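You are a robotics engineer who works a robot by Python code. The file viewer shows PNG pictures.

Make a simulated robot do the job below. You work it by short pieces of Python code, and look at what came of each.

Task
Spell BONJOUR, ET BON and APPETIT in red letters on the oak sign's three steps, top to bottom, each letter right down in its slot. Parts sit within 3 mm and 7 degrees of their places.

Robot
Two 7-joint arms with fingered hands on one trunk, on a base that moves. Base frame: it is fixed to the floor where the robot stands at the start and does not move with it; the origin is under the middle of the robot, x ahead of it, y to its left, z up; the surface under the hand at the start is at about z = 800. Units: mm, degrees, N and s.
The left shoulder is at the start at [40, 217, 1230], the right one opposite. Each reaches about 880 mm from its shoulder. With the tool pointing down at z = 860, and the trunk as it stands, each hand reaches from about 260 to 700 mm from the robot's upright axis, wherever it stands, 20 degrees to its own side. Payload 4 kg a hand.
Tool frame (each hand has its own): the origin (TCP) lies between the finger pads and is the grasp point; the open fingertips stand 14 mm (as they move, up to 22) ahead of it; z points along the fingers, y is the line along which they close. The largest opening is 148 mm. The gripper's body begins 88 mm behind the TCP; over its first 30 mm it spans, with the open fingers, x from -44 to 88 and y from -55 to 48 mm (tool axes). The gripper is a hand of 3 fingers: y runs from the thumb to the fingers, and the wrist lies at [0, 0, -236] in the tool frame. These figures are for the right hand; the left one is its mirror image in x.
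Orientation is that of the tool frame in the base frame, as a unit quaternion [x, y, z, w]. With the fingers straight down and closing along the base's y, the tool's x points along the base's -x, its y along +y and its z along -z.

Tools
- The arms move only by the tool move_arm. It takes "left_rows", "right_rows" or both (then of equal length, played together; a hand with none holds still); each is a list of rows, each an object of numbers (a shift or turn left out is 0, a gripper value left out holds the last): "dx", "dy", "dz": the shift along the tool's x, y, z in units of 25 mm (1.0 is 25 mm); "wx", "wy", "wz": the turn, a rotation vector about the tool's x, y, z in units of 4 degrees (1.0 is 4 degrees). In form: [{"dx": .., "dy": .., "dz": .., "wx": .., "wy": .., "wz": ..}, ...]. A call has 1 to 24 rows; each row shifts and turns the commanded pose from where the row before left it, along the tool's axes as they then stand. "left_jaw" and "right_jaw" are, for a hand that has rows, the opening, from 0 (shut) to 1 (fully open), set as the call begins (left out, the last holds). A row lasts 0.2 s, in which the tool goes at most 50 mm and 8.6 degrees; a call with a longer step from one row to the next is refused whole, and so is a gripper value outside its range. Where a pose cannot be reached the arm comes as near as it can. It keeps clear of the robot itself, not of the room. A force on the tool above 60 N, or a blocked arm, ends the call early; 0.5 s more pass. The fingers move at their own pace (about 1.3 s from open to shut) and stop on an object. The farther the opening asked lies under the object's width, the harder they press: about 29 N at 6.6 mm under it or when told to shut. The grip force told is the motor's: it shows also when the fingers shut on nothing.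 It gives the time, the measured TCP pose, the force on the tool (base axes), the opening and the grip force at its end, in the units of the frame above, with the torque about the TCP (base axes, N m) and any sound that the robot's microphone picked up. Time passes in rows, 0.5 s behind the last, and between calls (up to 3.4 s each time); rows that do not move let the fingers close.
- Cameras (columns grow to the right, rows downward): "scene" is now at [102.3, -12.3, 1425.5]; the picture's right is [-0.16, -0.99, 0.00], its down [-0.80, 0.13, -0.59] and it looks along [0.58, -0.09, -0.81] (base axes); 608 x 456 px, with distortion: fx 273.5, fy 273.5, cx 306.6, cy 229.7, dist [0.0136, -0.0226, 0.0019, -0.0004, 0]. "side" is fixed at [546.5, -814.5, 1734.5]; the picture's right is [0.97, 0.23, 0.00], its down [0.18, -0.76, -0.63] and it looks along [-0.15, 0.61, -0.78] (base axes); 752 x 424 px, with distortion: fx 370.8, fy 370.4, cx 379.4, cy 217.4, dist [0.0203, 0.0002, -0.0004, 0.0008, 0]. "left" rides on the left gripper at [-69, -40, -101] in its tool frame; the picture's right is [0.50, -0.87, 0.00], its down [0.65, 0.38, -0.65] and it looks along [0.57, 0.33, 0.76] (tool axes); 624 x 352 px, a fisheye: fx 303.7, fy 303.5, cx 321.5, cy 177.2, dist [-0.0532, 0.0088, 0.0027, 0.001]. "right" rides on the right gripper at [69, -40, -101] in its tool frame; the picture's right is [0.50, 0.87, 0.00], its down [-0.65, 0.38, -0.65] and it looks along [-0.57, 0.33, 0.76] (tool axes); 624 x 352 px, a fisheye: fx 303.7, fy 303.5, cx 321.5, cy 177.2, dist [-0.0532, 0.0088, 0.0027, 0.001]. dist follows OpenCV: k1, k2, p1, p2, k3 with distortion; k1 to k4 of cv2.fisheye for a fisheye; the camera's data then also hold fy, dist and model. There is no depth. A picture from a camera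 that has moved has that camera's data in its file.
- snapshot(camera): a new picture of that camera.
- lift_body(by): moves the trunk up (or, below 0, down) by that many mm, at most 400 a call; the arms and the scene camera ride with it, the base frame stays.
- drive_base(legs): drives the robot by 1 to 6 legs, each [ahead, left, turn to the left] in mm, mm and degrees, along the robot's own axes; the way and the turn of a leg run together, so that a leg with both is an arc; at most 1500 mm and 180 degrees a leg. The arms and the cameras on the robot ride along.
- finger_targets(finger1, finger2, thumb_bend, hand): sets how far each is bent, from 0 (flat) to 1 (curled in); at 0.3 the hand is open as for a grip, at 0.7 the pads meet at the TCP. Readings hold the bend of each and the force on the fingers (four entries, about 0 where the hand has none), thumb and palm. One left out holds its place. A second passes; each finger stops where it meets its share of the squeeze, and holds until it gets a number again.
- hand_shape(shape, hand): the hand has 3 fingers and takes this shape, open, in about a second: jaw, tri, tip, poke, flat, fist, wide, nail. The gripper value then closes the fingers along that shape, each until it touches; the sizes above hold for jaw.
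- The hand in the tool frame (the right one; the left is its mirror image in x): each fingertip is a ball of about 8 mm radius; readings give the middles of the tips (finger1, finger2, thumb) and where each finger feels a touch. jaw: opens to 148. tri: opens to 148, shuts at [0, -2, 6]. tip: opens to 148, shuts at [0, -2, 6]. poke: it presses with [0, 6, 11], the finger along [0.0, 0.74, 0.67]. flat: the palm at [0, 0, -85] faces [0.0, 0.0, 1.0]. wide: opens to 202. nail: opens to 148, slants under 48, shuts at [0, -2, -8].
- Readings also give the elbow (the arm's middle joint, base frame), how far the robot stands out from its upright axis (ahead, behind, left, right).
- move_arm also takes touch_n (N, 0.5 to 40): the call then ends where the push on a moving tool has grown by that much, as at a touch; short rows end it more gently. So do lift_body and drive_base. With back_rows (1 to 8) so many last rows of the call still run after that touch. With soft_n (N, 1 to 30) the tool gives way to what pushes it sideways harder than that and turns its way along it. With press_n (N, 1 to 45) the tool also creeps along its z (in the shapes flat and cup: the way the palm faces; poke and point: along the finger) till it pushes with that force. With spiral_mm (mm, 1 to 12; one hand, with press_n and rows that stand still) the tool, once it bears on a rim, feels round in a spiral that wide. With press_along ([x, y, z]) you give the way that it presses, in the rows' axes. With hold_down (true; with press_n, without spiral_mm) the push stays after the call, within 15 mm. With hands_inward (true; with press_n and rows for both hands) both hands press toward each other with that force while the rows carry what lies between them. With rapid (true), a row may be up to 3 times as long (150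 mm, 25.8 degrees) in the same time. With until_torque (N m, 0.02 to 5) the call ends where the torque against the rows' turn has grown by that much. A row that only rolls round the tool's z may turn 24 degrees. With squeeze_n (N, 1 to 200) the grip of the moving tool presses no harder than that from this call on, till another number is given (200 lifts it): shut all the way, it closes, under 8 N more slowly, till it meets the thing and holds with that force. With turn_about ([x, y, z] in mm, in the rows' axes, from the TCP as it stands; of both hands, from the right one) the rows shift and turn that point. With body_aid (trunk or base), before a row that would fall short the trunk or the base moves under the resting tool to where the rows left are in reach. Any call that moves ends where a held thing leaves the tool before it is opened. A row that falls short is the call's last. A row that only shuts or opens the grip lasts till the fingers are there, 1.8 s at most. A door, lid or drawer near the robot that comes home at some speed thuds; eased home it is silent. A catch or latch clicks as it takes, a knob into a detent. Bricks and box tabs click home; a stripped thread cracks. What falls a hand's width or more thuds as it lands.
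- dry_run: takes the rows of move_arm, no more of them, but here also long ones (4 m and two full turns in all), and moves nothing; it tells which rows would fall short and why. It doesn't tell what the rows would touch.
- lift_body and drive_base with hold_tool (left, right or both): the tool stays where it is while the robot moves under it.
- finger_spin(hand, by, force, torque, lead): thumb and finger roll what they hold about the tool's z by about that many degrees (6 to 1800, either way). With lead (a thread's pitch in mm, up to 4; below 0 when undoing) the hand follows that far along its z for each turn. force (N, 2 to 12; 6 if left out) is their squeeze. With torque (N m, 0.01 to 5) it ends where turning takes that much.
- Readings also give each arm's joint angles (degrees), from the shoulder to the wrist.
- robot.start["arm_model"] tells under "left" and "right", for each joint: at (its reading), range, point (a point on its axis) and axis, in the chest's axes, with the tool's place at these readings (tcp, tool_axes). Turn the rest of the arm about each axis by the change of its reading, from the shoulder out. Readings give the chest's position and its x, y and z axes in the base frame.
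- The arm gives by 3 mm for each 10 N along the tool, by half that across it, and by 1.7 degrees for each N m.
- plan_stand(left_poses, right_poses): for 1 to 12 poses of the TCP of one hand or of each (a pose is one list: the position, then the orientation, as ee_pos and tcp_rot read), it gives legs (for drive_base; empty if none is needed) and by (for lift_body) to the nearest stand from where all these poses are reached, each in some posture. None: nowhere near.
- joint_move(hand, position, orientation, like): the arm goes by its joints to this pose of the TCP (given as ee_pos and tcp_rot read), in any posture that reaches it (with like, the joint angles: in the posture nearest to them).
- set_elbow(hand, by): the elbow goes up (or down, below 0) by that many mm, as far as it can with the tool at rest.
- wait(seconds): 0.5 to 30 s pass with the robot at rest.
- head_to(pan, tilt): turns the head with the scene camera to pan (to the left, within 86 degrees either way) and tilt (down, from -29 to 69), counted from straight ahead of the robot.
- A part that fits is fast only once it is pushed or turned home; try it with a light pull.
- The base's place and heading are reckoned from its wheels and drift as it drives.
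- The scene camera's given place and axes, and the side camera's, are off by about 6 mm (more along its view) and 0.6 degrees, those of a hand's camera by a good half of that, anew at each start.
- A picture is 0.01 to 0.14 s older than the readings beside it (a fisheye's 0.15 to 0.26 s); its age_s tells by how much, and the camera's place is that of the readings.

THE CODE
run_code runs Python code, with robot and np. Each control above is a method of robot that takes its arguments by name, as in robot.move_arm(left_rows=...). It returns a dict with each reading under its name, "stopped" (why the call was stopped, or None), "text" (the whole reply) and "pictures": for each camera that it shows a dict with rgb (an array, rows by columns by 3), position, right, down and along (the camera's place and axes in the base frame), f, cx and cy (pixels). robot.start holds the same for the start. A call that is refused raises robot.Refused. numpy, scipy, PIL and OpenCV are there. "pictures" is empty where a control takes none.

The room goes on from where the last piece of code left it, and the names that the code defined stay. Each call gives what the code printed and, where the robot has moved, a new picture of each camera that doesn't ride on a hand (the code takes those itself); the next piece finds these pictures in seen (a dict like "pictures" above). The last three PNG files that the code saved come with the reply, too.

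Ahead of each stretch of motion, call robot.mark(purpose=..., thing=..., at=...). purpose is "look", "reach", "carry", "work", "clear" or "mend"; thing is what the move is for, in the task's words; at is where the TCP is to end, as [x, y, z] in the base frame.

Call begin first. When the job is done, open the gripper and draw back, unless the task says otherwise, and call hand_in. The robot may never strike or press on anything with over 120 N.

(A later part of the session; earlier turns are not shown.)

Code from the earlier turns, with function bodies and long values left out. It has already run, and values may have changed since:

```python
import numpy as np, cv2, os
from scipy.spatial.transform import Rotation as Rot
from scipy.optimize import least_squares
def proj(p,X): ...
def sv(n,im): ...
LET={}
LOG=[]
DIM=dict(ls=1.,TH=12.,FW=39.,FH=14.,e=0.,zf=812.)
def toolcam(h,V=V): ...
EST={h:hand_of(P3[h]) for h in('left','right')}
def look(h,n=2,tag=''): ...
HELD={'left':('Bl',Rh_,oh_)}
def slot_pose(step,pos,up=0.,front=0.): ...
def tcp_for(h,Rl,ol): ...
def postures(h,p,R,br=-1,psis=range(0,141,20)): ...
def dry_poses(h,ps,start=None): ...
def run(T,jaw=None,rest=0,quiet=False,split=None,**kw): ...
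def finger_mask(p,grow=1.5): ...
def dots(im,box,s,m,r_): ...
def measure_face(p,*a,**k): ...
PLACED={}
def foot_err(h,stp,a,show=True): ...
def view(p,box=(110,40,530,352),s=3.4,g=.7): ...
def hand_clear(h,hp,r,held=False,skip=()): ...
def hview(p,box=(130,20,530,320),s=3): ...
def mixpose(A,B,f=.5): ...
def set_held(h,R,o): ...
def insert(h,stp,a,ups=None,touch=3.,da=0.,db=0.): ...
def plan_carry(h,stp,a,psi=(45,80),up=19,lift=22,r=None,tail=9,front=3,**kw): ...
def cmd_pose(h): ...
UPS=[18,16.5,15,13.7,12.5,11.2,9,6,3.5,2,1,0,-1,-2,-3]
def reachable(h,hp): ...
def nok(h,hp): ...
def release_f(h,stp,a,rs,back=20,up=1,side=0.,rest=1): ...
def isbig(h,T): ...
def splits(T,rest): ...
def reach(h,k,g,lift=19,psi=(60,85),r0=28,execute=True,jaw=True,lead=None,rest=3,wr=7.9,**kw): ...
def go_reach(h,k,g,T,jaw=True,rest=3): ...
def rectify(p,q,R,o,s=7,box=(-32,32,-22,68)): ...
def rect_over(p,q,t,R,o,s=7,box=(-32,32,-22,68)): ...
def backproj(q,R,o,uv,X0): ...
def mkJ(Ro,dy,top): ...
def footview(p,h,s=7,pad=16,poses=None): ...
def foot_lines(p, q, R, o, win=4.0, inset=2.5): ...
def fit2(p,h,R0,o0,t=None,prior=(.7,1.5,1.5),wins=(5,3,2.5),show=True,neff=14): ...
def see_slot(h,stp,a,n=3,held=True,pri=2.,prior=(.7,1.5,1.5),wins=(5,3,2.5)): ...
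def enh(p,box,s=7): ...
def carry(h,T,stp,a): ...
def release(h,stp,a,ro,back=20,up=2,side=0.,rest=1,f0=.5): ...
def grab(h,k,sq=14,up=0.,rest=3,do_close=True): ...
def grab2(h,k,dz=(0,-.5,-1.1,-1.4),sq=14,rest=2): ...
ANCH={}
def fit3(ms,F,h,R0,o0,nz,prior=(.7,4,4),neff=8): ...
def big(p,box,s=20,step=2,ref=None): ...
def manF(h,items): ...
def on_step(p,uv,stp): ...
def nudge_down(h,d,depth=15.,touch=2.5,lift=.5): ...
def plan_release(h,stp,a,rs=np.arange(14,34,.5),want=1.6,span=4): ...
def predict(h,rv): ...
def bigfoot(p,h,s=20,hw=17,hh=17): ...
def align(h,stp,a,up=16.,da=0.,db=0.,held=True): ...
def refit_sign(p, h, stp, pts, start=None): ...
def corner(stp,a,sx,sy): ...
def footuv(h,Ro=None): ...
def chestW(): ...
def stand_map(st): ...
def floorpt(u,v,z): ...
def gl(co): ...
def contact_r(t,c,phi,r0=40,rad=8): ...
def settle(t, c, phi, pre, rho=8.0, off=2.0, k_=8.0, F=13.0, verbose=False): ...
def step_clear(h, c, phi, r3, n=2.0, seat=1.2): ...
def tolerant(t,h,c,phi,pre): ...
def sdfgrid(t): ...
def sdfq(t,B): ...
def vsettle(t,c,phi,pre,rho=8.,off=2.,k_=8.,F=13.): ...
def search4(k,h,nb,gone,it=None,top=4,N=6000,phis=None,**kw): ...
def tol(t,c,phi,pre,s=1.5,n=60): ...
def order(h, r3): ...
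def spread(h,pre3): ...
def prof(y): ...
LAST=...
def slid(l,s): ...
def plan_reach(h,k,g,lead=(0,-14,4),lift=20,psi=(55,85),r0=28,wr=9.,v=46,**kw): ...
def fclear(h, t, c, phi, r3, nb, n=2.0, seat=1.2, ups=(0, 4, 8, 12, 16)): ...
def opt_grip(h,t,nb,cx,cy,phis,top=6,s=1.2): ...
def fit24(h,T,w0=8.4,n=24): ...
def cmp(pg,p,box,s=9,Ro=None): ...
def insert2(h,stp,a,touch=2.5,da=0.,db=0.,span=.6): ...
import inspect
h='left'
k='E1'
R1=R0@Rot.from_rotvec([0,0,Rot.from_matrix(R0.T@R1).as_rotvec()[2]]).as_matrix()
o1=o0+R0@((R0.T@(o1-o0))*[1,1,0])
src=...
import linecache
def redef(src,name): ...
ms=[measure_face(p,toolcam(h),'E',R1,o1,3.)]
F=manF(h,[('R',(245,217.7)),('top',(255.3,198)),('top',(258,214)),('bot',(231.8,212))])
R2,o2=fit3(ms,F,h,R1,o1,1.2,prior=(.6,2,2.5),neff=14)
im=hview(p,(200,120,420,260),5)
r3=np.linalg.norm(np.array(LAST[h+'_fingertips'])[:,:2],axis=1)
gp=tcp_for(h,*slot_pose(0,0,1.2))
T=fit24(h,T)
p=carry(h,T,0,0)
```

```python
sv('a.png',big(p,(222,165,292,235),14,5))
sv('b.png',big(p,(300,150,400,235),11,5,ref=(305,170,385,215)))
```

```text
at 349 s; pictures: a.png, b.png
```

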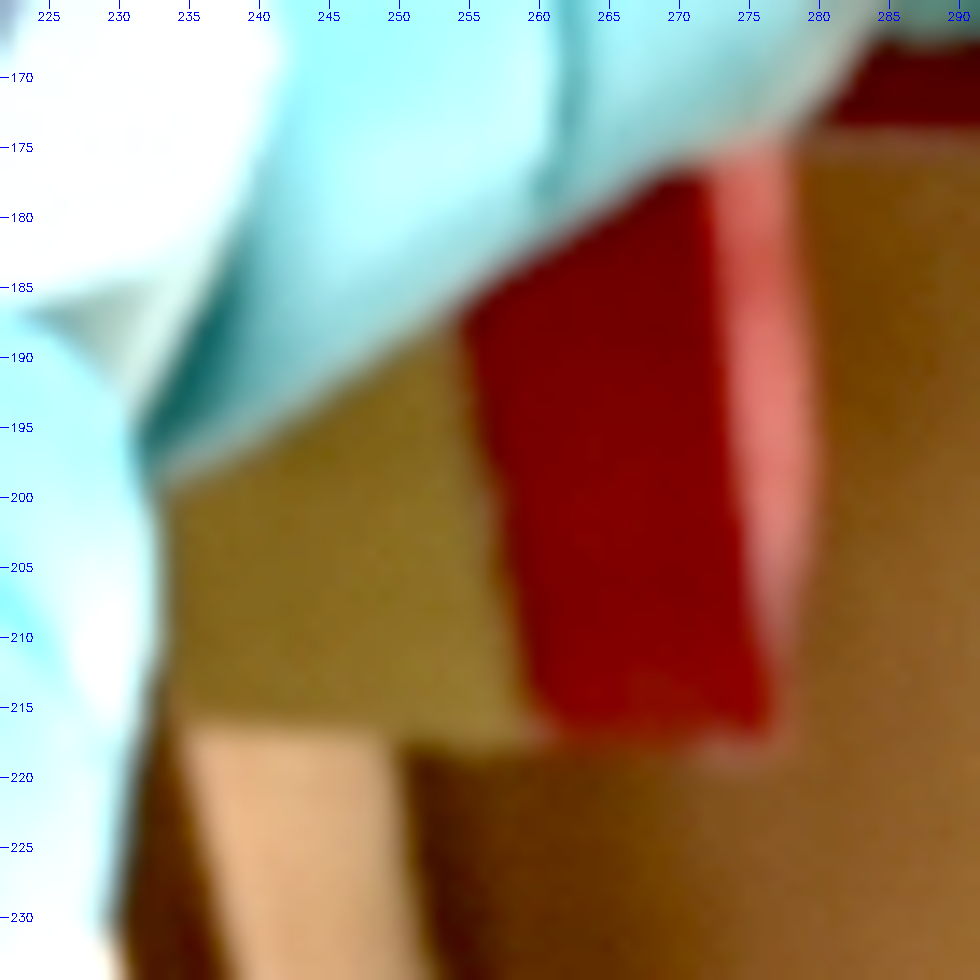

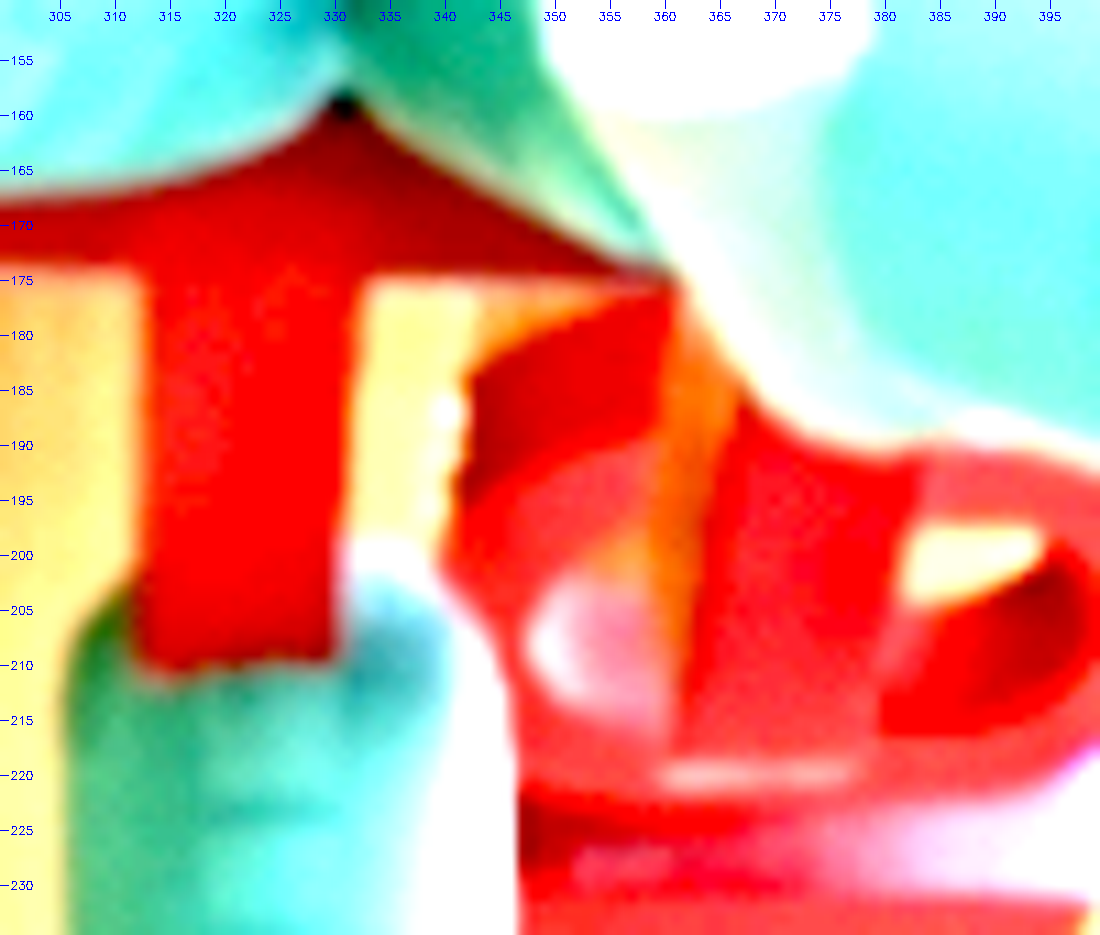

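```python
print(np.round(np.array(LET['E'][0])*DIM['ls'],2).tolist(),DIM)
def fit_pts(h,items,R0,o0,nz,prior=(.5,2,2.5),sg=.45):
    # items: (uv, axis 0/1, value): the pixel lies on the face line x=value or y=value
    q=toolcam(h); U_=np.array([i[0] for i in items],float); ax=np.array([i[1] for i in items]); val=np.array([i[2] for i in items],float)
    def f(x):
        Rn=R0@Rot.from_rotvec(np.radians(x[3:6])).as_matrix(); on=o0+x[:3]; X_=backproj(q,Rn,on,U_,np.zeros((len(U_),2)))[:,:2]; Y=X_.copy(); Y[np.arange(len(Y)),ax]=val
        tv=np.zeros_like(Y); tv[np.arange(len(Y)),1-ax]=1; pj=lambda Z_:proj(q,np.c_[Z_,np.zeros(len(Z_))]@Rn.T+on); a_,b_=pj(Y),pj(Y+tv); t_=(b_-a_)/np.linalg.norm(b_-a_,axis=1,keepdims=True); d=U_-a_
        return Rn,on,d[:,0]*t_[:,1]-d[:,1]*t_[:,0]
    def g(x):
        Rn,on,r_=f(x); return np.r_[r_/sg,((-on@Rn)[2]-nz)/prior[0],x[3]/prior[1],x[4]/prior[2]]
    s_=least_squares(g,np.zeros(6),loss='soft_l1',f_scale=2); R,o,r_=f(s_.x); print(' res',r_.round(1).tolist(),'x',s_.x.round(1),'TCP in letter',(-o@R).round(1)); return R,o
E=np.array(LET['E'][0])*DIM['ls']; xs=sorted(set(E[:,0].round(2))); ys=sorted(set(E[:,1].round(2))); print(xs,ys)
items=[((241,216.4),0,DIM['FW']/2),((247,216.7),0,DIM['FW']/2),((255,218),0,DIM['FW']/2),((268,217.6),0,xs[-1]),((255,191),1,0),((257,201),1,0),((259.6,213),1,0),((272.3,180),1,ys[1]),((274.2,200),1,ys[1]),((275.6,208),1,ys[1]),
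 ((283,173.9),0,xs[1]),((290,174),0,xs[1]),((305,173.8),0,xs[1]),((337,174.6),0,xs[1]),((350,174.9),0,xs[1]),((312.5,180),1,ys[2]),((312,198),1,ys[2]),((332.2,179),1,ys[3]),((330.5,200),1,ys[3]),((320,210.3),0,xs[2]),
 ((365,192),1,ys[4]),((362.3,210),1,ys[4]),((382.5,195),1,ys[5]),((379.5,210),1,ys[5]),((368,218.3),0,xs[-1])]
for nz in (0.5,1.1,2):
    R3,o3=fit_pts(h,items,R2,o2,nz); set_held(h,R3,o3); foot_err(h,0,0)
R3,o3=fit_pts(h,items,R2,o2,1.1,prior=(1.,4,4)); set_held(h,R3,o3); foot_err(h,0,0)
```

```text
[[-20.0, 0.0], [18.9, 0.0], [18.9, 9.05], [-11.06, 9.05], [-11.06, 26.34], [12.46, 26.34], [12.46, 35.28], [-11.06, 35.28], [-11.06, 51.27], [18.9, 51.27], [18.9, 60.31], [-20.0, 60.31]] {'ls': np.float64(1.0052043104591493), 'TH': np.float64(14.1), 'FW': np.float64(39.4), 'FH': np.float64(13.2), 'e': np.float64(-0.04707731269129664), 'zf': np.float64(802.2158159818149), 'FR': np.float64(0.3), 'FB': np.float64(0.0), 'tw': np.float64(0.0), 'tn': np.float64(0.15)}
[np.float64(-20.0), np.float64(-11.06), np.float64(12.46), np.float64(18.9)] [np.float64(0.0), np.float64(9.05), np.float64(26.34), np.float64(35.28), np.float64(51.27), np.float64(60.31)]
 res [0.6, 0.5, -0.5, -0.6, 0.2, 0.4, 0.8, -0.5, -0.8, -0.3, -0.1, -0.1, 0.4, 0.1, 0.0, 0.8, 0.6, 0.1, 0.1, -0.5, -0.5, 0.3, -1.1, -0.2, -0.0] x [ 0.7  0.8  1.2 -0.1  1.2  2. ] TCP in letter [-20.3  31.9   1.8]
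    foot bottom vs slot mouth (a,b,z) [ 2.6 -1.9  5.2] tilt about a,b,z [-0.2 -1.9  1.4]
 res [0.6, 0.5, -0.5, -0.6, 0.1, 0.3, 0.7, -0.5, -0.8, -0.3, -0.1, -0.1, 0.4, 0.1, 0.0, 0.8, 0.6, 0.1, 0.1, -0.5, -0.5, 0.4, -1.1, -0.2, 0.0] x [ 0.8  0.8  1.3 -0.1  1.1  2. ] TCP in letter [-20.4  31.9   1.9]
    foot bottom vs slot mouth (a,b,z) [ 2.7 -1.8  5.2] tilt about a,b,z [-0.2 -1.9  1.3]
 res [0.6, 0.6, -0.4, -0.6, -0.0, 0.2, 0.7, -0.6, -0.9, -0.4, -0.1, -0.1, 0.3, 0.1, 0.0, 0.8, 0.6, 0.2, 0.1, -0.4, -0.4, 0.5, -0.9, -0.1, 0.1] x [ 1.   0.9  1.5 -0.   0.9  2. ] TCP in letter [-20.6  31.9   2.2]
    foot bottom vs slot mouth (a,b,z) [ 2.9 -1.5  5.2] tilt about a,b,z [-0.2 -1.9  1. ]
 res [0.6, 0.6, -0.4, -0.6, -0.0, 0.2, 0.7, -0.6, -0.9, -0.4, -0.1, -0.1, 0.3, 0.1, 0.0, 0.8, 0.6, 0.2, 0.1, -0.5, -0.4, 0.5, -0.9, -0.1, 0.1] x [ 1.   0.9  1.5 -0.1  0.9  2. ] TCP in letter [-20.6  31.9   2.2]
    foot bottom vs slot mouth (a,b,z) [ 2.9 -1.6  5.2] tilt about a,b,z [-0.2 -1.9  1.1]
at 349 s; pictures: none, as the robot has not moved
```

```python
pg=[q_ for q_ in LOG if q_.get('tag')=='grab E1'][-1]
occ_keep=p['occ'].copy(); p['occ']=finger_mask(p,-2.5)
set_held(h,R3,o3)
ms=[measure_face(p,toolcam(h),'E',R3,o3,2.5)]
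F=manF(h,[('R',(244,216.6)),('top',(256.5,198)),('top',(259.7,213))])
for nz,pr in ((1.1,(.4,1,1.5)),(1.5,(.7,2,2.5))):
    R4,o4=fit3(ms,F,h,R2@Rot.from_rotvec(np.radians([0,0,2])).as_matrix(),o3,nz,prior=pr,neff=14); set_held(h,R4,o4); foot_err(h,0,0)
p['held']=(k,R4,o4)
im=hview(p,(200,120,420,260),5); dots(im,(200,120,420,260),5,ms[0],np.zeros(len(ms[0]['uv'])))
sv('a.png',im); sv('b.png',np.hstack([rect_over(dict(p,rgb=enh(p,(240,170,385,220))),toolcam(h),'E',R4,o4,9),rect_over(pg,toolcam(h),'E',R2,o2,9)]))
```

```text
71 0.39 [-0.3 -0.4 -0.5  1.1  1.5  0.4 -0.1  0. ] [('R', 0.2), ('top', 0.0), ('top', -0.3)] TCP in letter [-19.9  31.8   0.9]
    foot bottom vs slot mouth (a,b,z) [ 2.4 -1.8  5.6] tilt about a,b,z [ 0.9 -2.3  1.7]
71 0.41 [-0.3 -0.4 -0.5  1.2  1.6  0.5 -0.1  0. ] [('R', 0.2), ('top', 0.0), ('top', -0.2)] TCP in letter [-19.9  31.9   0.8]
    foot bottom vs slot mouth (a,b,z) [ 2.4 -1.8  5.6] tilt about a,b,z [ 1.  -2.4  1.8]
at 349 s; pictures: a.png, b.png
```

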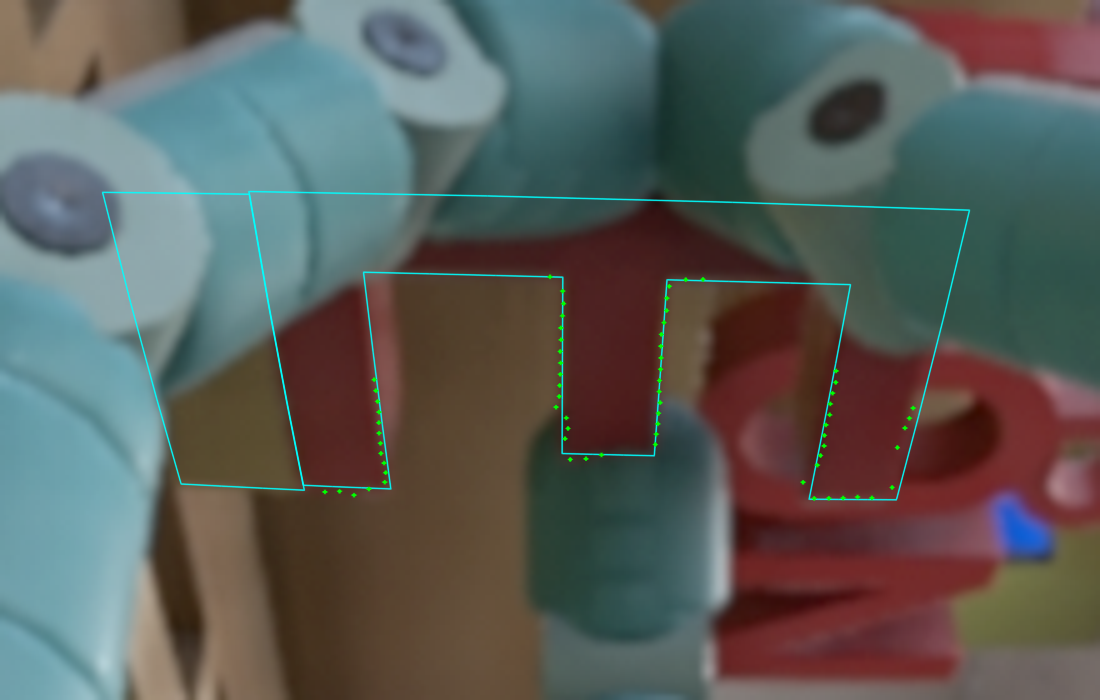

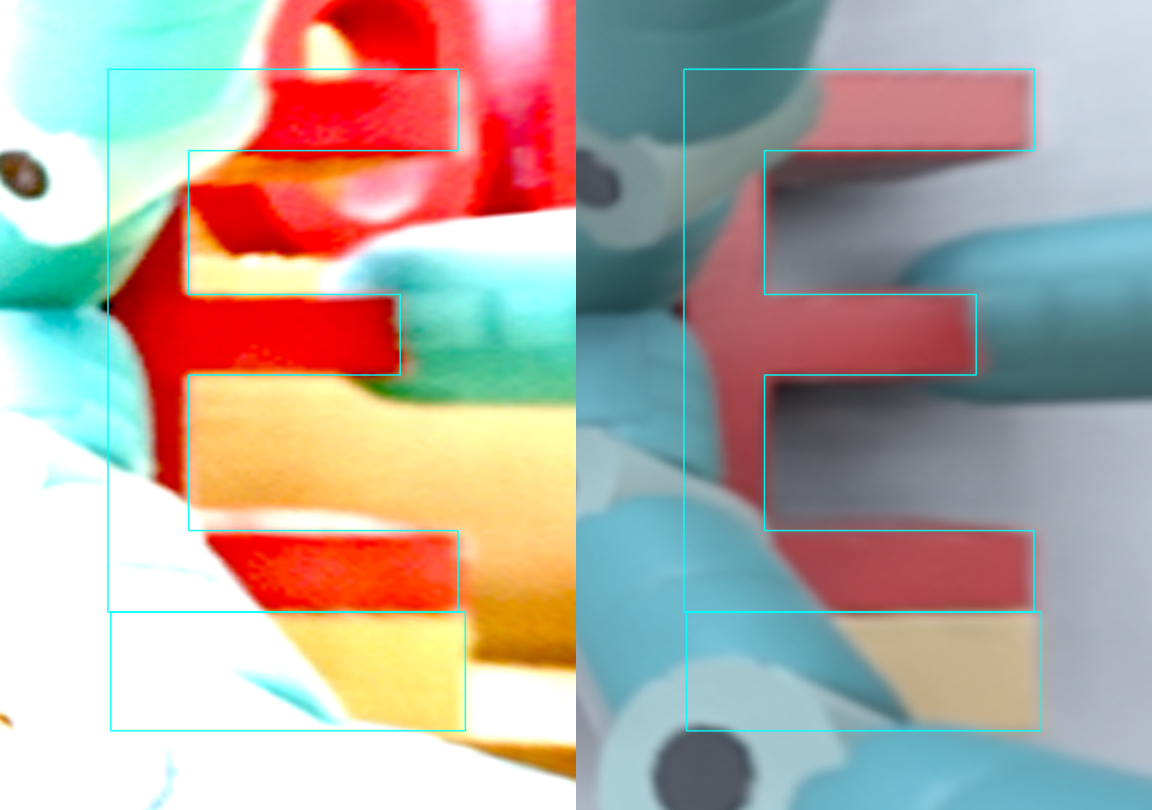

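```python
R3,o3=fit_pts(h,items,R2,o2,.5)
Rm,om=mixpose((R3,o3),(R4,o4),.5); set_held(h,Rm,om); foot_err(h,0,0)
p=align(h,0,0,up=15.5,held=False)
sv('b.png',big(p,(222,165,292,235),14,5)); sv('c.png',view(p,s=2.6))
```

```text
res [0.6, 0.5, -0.5, -0.6, 0.2, 0.4, 0.8, -0.5, -0.8, -0.3, -0.1, -0.1, 0.4, 0.1, 0.0, 0.8, 0.6, 0.1, 0.1, -0.5, -0.5, 0.3, -1.1, -0.2, -0.0] x [ 0.7  0.8  1.2 -0.1  1.2  2. ] TCP in letter [-20.3  31.9   1.8]
    foot bottom vs slot mouth (a,b,z) [ 2.5 -1.8  5.4] tilt about a,b,z [ 0.4 -2.2  1.6]
t 349.6 stopped: None | chest z 1055.0
  left abz [-23.   14.7 878.8] F [-0.28, 0.06, -0.29] gap 21.7 grip 12.8 q [  62   19  -95  122   14 -126  -16] elbow [-312. -179.  888.]
     ff [11.  14.3 10.3] tips [[-5.6, 2.4, 3.8], [32.7, 19.8, 5.6], [0.6, -9.1, 4.6]] touch [[-2.1, 2.4, 4.6], [29.0, 17.2, 6.2], [1.3, -4.4, 3.4]]
 sign 70 pts 0.18 px pic [-0.5  0.1  1.7 -0.1  0.1  0. ] sd [0.5 0.5 0.3] off plan [-1.4  2.9 -0.4]
    foot bottom vs slot mouth (a,b,z) [-1.3  3.1  2. ] tilt about a,b,z [ 0.3 -0.1 -0.1]
at 350 s; pictures: scene, side, a.png, b.png, c.png
```

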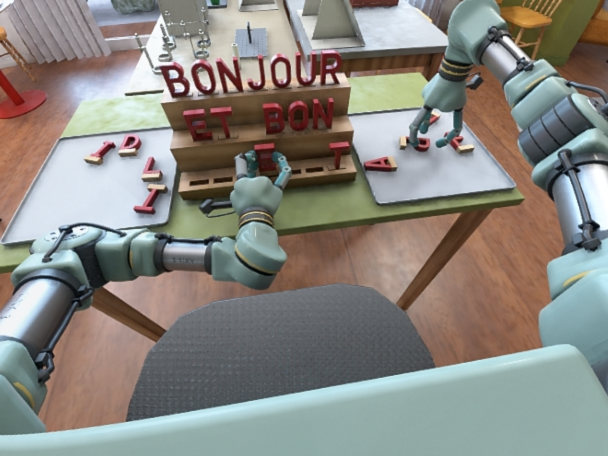

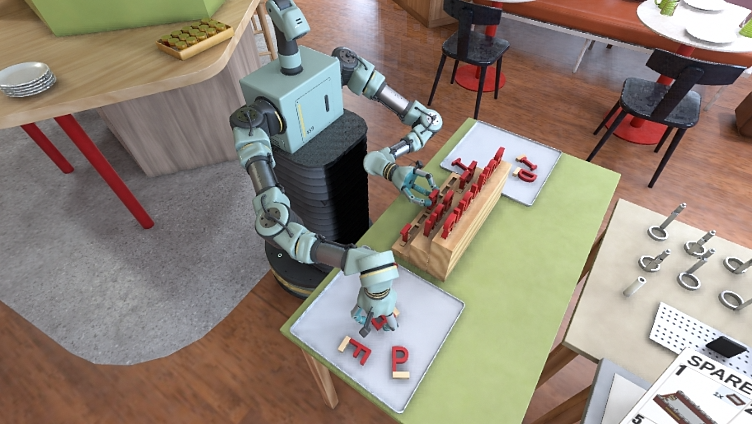

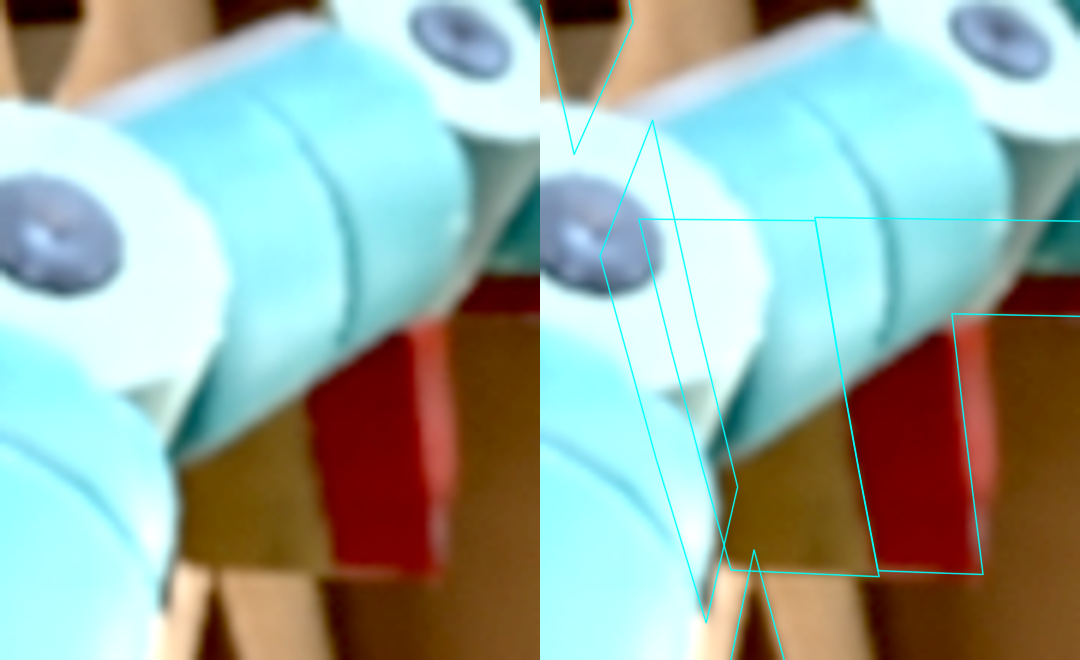

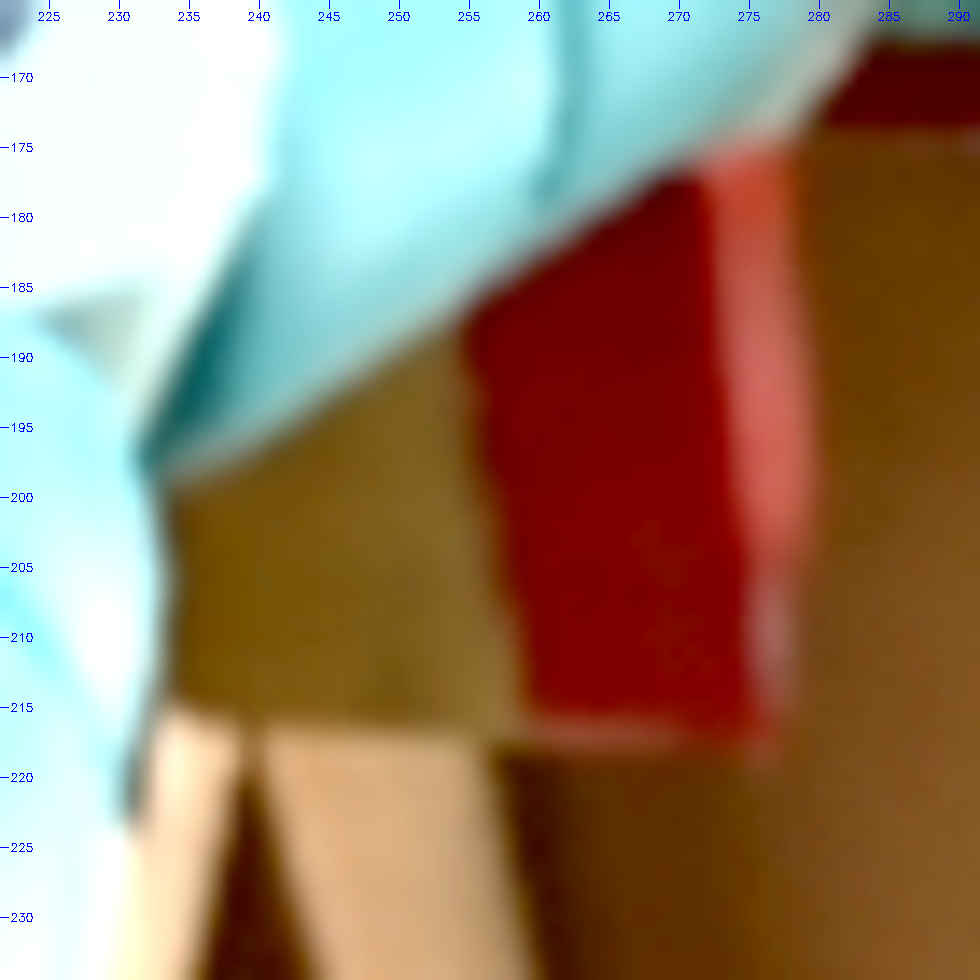

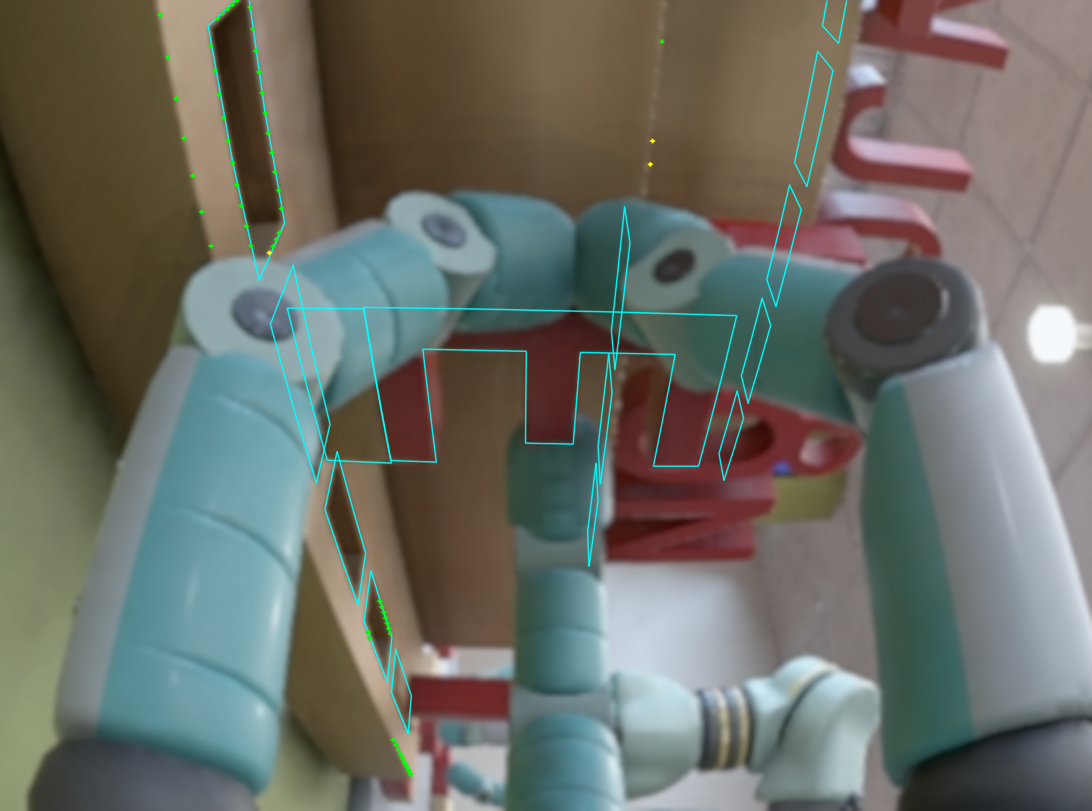

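```python
run({h:[tcp_for(h,*slot_pose(0,0,15.3)),tcp_for(h,*slot_pose(0,0,14.8))]},rest=3)
p=see_slot(h,0,0,n=8,held=False); sv('a.png',footview(p,h,6)); sv('c.png',view(p,s=2.6))
```

```text
t 351.2 stopped: None | chest z 1055.0
  left abz [-20.5  12.2 878.6] F [0.09, -0.33, -0.14] gap 21.7 grip 13.2 q [  61   19  -95  122   15 -127  -16] elbow [-309. -181.  882.]
     ff [10.6 14.3  9.8] tips [[-5.6, 2.4, 3.8], [32.7, 19.8, 5.6], [0.6, -9.1, 4.6]] touch [[-2.0, 2.6, 5.3], [29.1, 16.7, 5.8], [1.9, -4.3, 3.9]]
 sign 72 pts 0.16 px pic [-1.3 -0.4  1.1 -0.1  0.  -0.1] sd [0.4 0.5 0.3] off plan [ 0.7 -0.4 -0.2]
    foot bottom vs slot mouth (a,b,z) [ 0.7 -0.7  1.3] tilt about a,b,z [-0.4 -0.  -0.1]
at 351 s; pictures: scene, side, a.png, c.png
```

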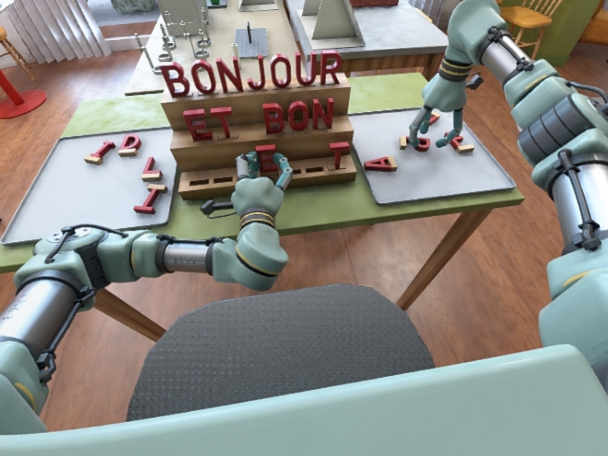

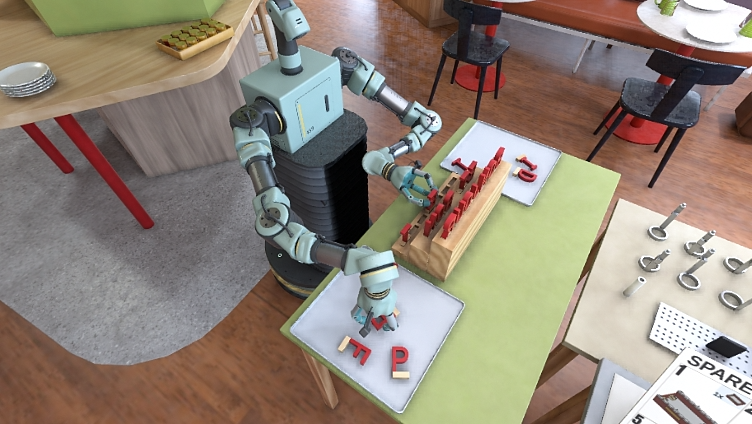

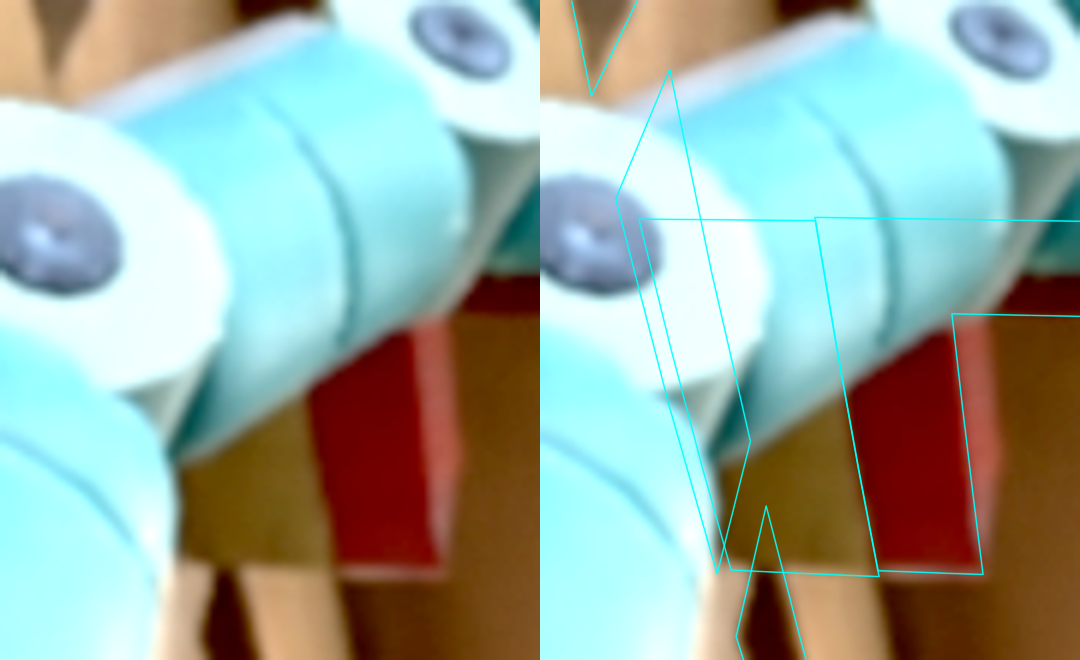

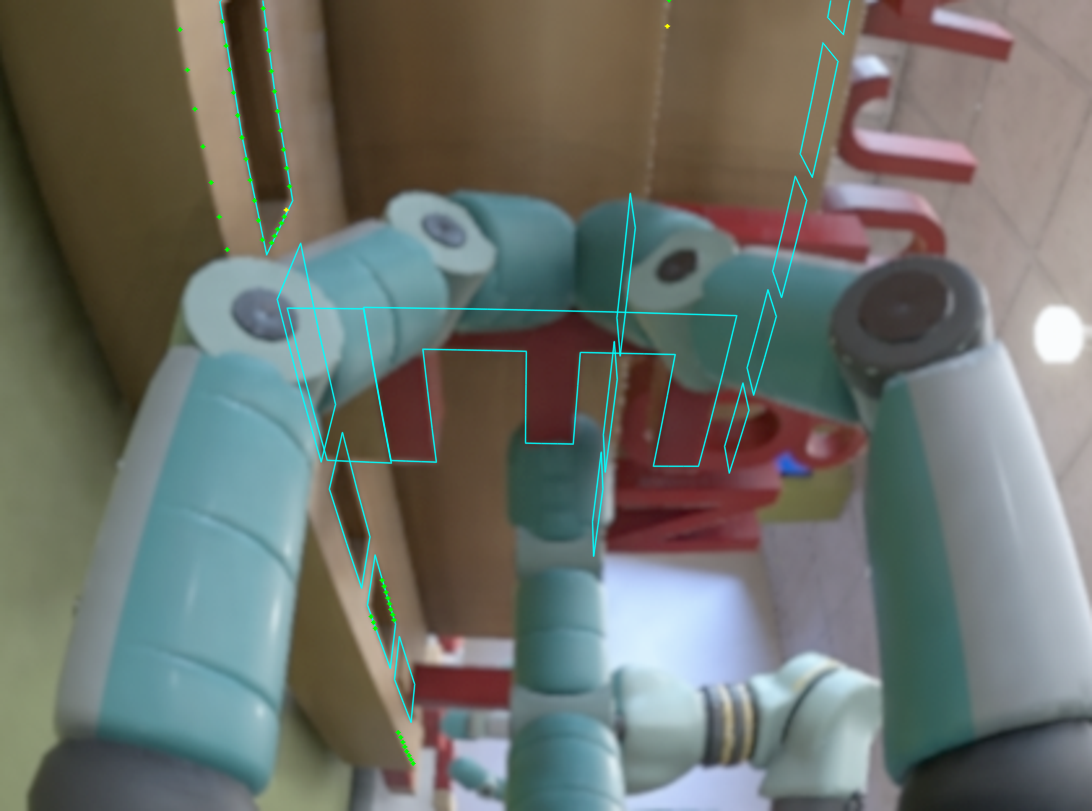

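```python
print(UPS)
r=insert(h,0,0,ups=[14.2,13.4,12.6,11.5,10,8,6,4,2.6,1.6,.8,0],touch=3.)
p=see_slot(h,0,0,n=4,held=False); sv('a.png',footview(p,h,6)); sv('c.png',view(p,s=2.6))
```

```text
[18, 16.5, 15, 13.7, 12.5, 11.2, 9, 6, 3.5, 2, 1, 0, -1, -2, -3]
t 354.3 stopped: stopped in row 12 (left hand): the force on the tool changed by as much as was asked; the commanded pose now lies on the row's line, as far along as the tool got | chest z 1055.0
  left abz [-21.2  14.8 866.1] F [-0.4, 1.8, 2.3] gap 22.0 grip 12.8 q [  61   19  -96  121   12 -126  -15] elbow [-307. -185.  877.]
     ff [11.4 14.2  8.3] tips [[-5.6, 2.4, 3.8], [32.6, 18.8, 6.3], [0.6, -9.1, 4.6]] touch [[-2.2, 1.4, 5.2], [29.3, 15.8, 5.5], [2.3, -6.4, 3.8]]
!! left stopped in row 12 (left hand): the force on the tool changed by as much as was asked; the commanded pose now lies on the row's line, as far along as the tool got off by [-1.05  2.35  3.61]
   went down 12.5 -> foot bottom at -11.2
 sign 97 pts 0.19 px pic [-1.8  1.3  1.3 -0.1  0.1  0.1] sd [0.4 0.4 0.3] off plan [ 1.8 -1.4 -2.2]
    foot bottom vs slot mouth (a,b,z) [  0.8   1.1 -11.8] tilt about a,b,z [ 0.2 -0.1 -0.1]
at 354 s; pictures: scene, side, a.png, c.png
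```

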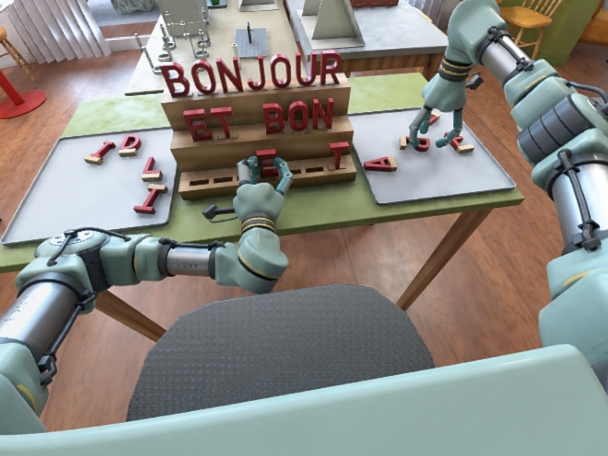

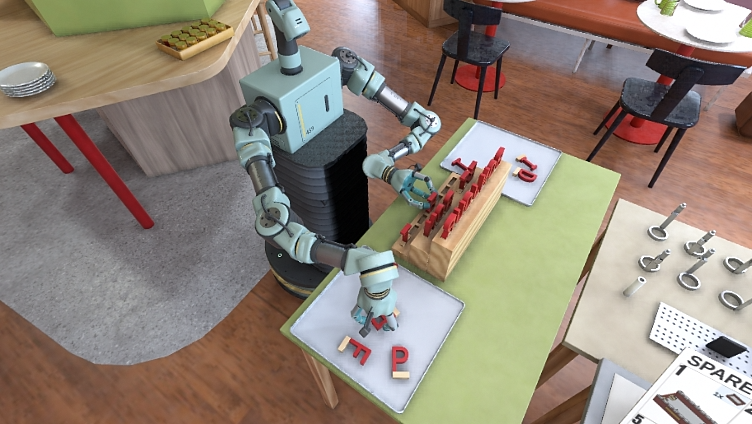

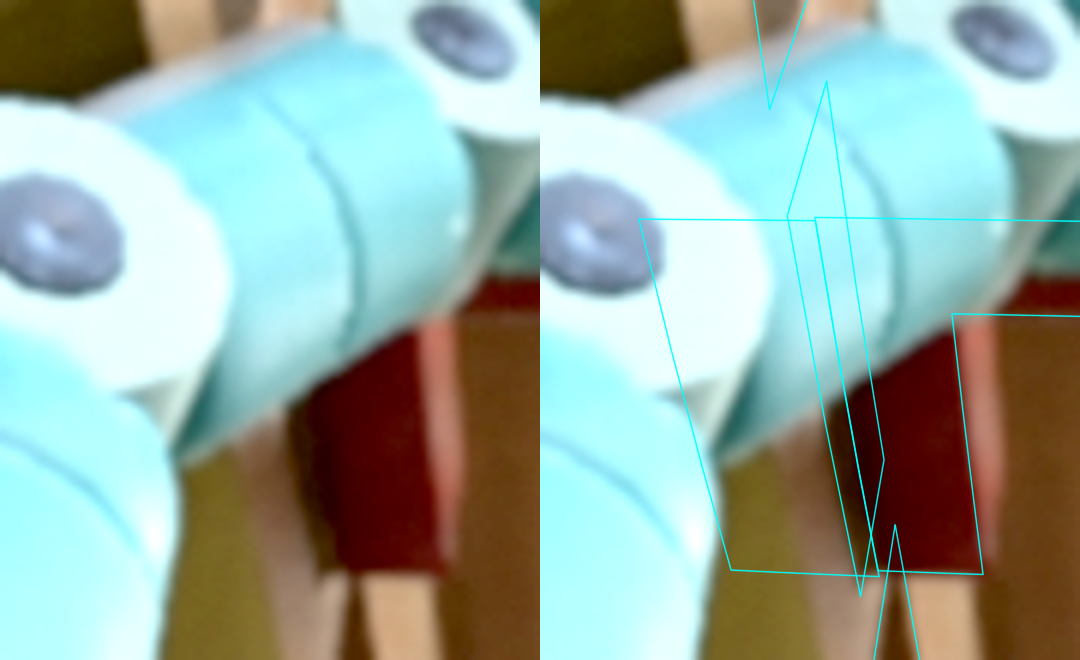

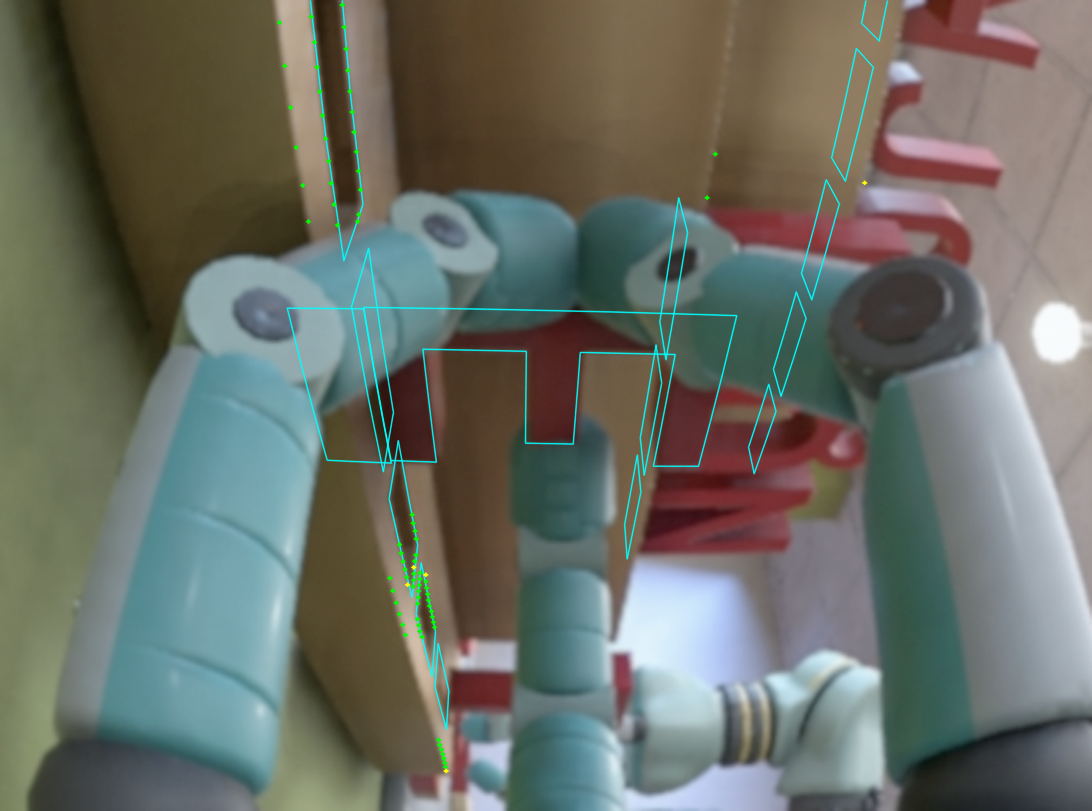

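```python
EST[h]=cmd_pose(h)
r=release_f(h,0,0,[7.,49,11.],back=22,up=3,side=-3.,rest=3)
p=look(h,4,'after E1'); sv('c.png',view(p,s=2.6))
```

```text
t 355.7 stopped: None | chest z 1055.0
  left abz [-21.5  14.7 866.3] F [-0.54, 0.29, 2.51] gap 1.3 grip 1.1 q [  61   19  -96  121   12 -126  -16] elbow [-307. -185.  877.]
     ff [2.  0.  0.1] tips [[-7.1, 3.3, 3.5], [42.8, 23.2, 6.1], [-0.3, -11.9, 5.6]] touch [[-30.6, 21.8, -15.0], None, None]
Traceback (most recent call last):
  File "code286", line 2, in <module>
    r=release_f(h,0,0,[7.,49,11.],back=22,up=3,side=-3.,rest=3)
  File "code118", line 7, in release_f
    ff=np.array(LAST[h+'_finger forces'])[[0,1,4]]; assert ff.max()<1.5,ff
                                                           ^^^^^^^^^^^^
AssertionError: [2.  0.  0.1]
at 356 s; pictures: scene, side
```

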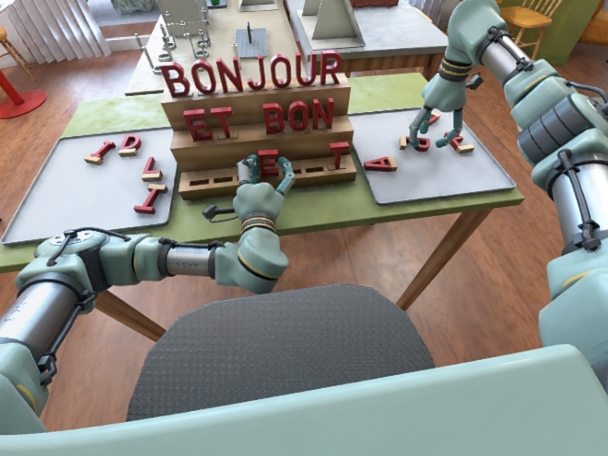

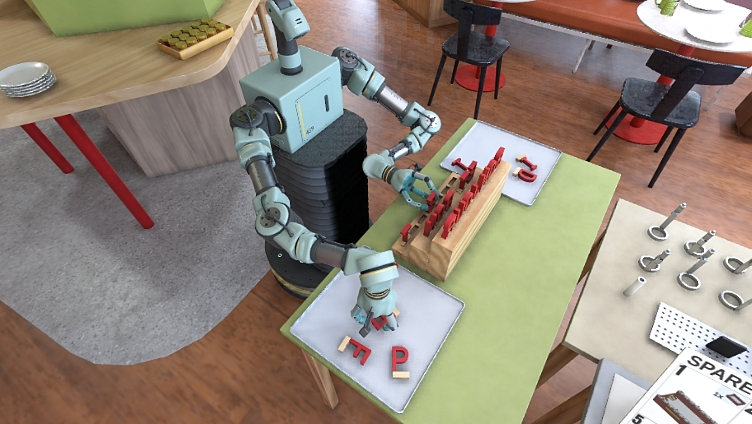

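```python
s0=EST[h]; T=[(s0[0]+d,s0[1]) for d in np.array([(-1.5,-1.5,2.),(-3,-8,3.5),(-3,-16,4),(-3,-22,4)])]
r=run({h:T},rest=3); PLACED[(0,0)]=(k,*slot_pose(0,0,1.3)); del HELD[h]
p=look(h,4,'after E1'); sv('c.png',view(p,s=2.6))
```

```text
t 357.4 stopped: None | chest z 1055.0
  left abz [-23.9  -7.6 869.4] F [-0.09, 0.2, 0.26] gap 2.1 grip 0.1 q [  58   19  -95  125   12 -130  -17] elbow [-310. -196.  862.]
     ff [0.  0.1 0.1] tips [[-7.2, 3.9, 5.3], [44.5, 25.1, 6.2], [-0.3, -11.9, 5.6]] touch None
at 357 s; pictures: scene, side, c.png
```

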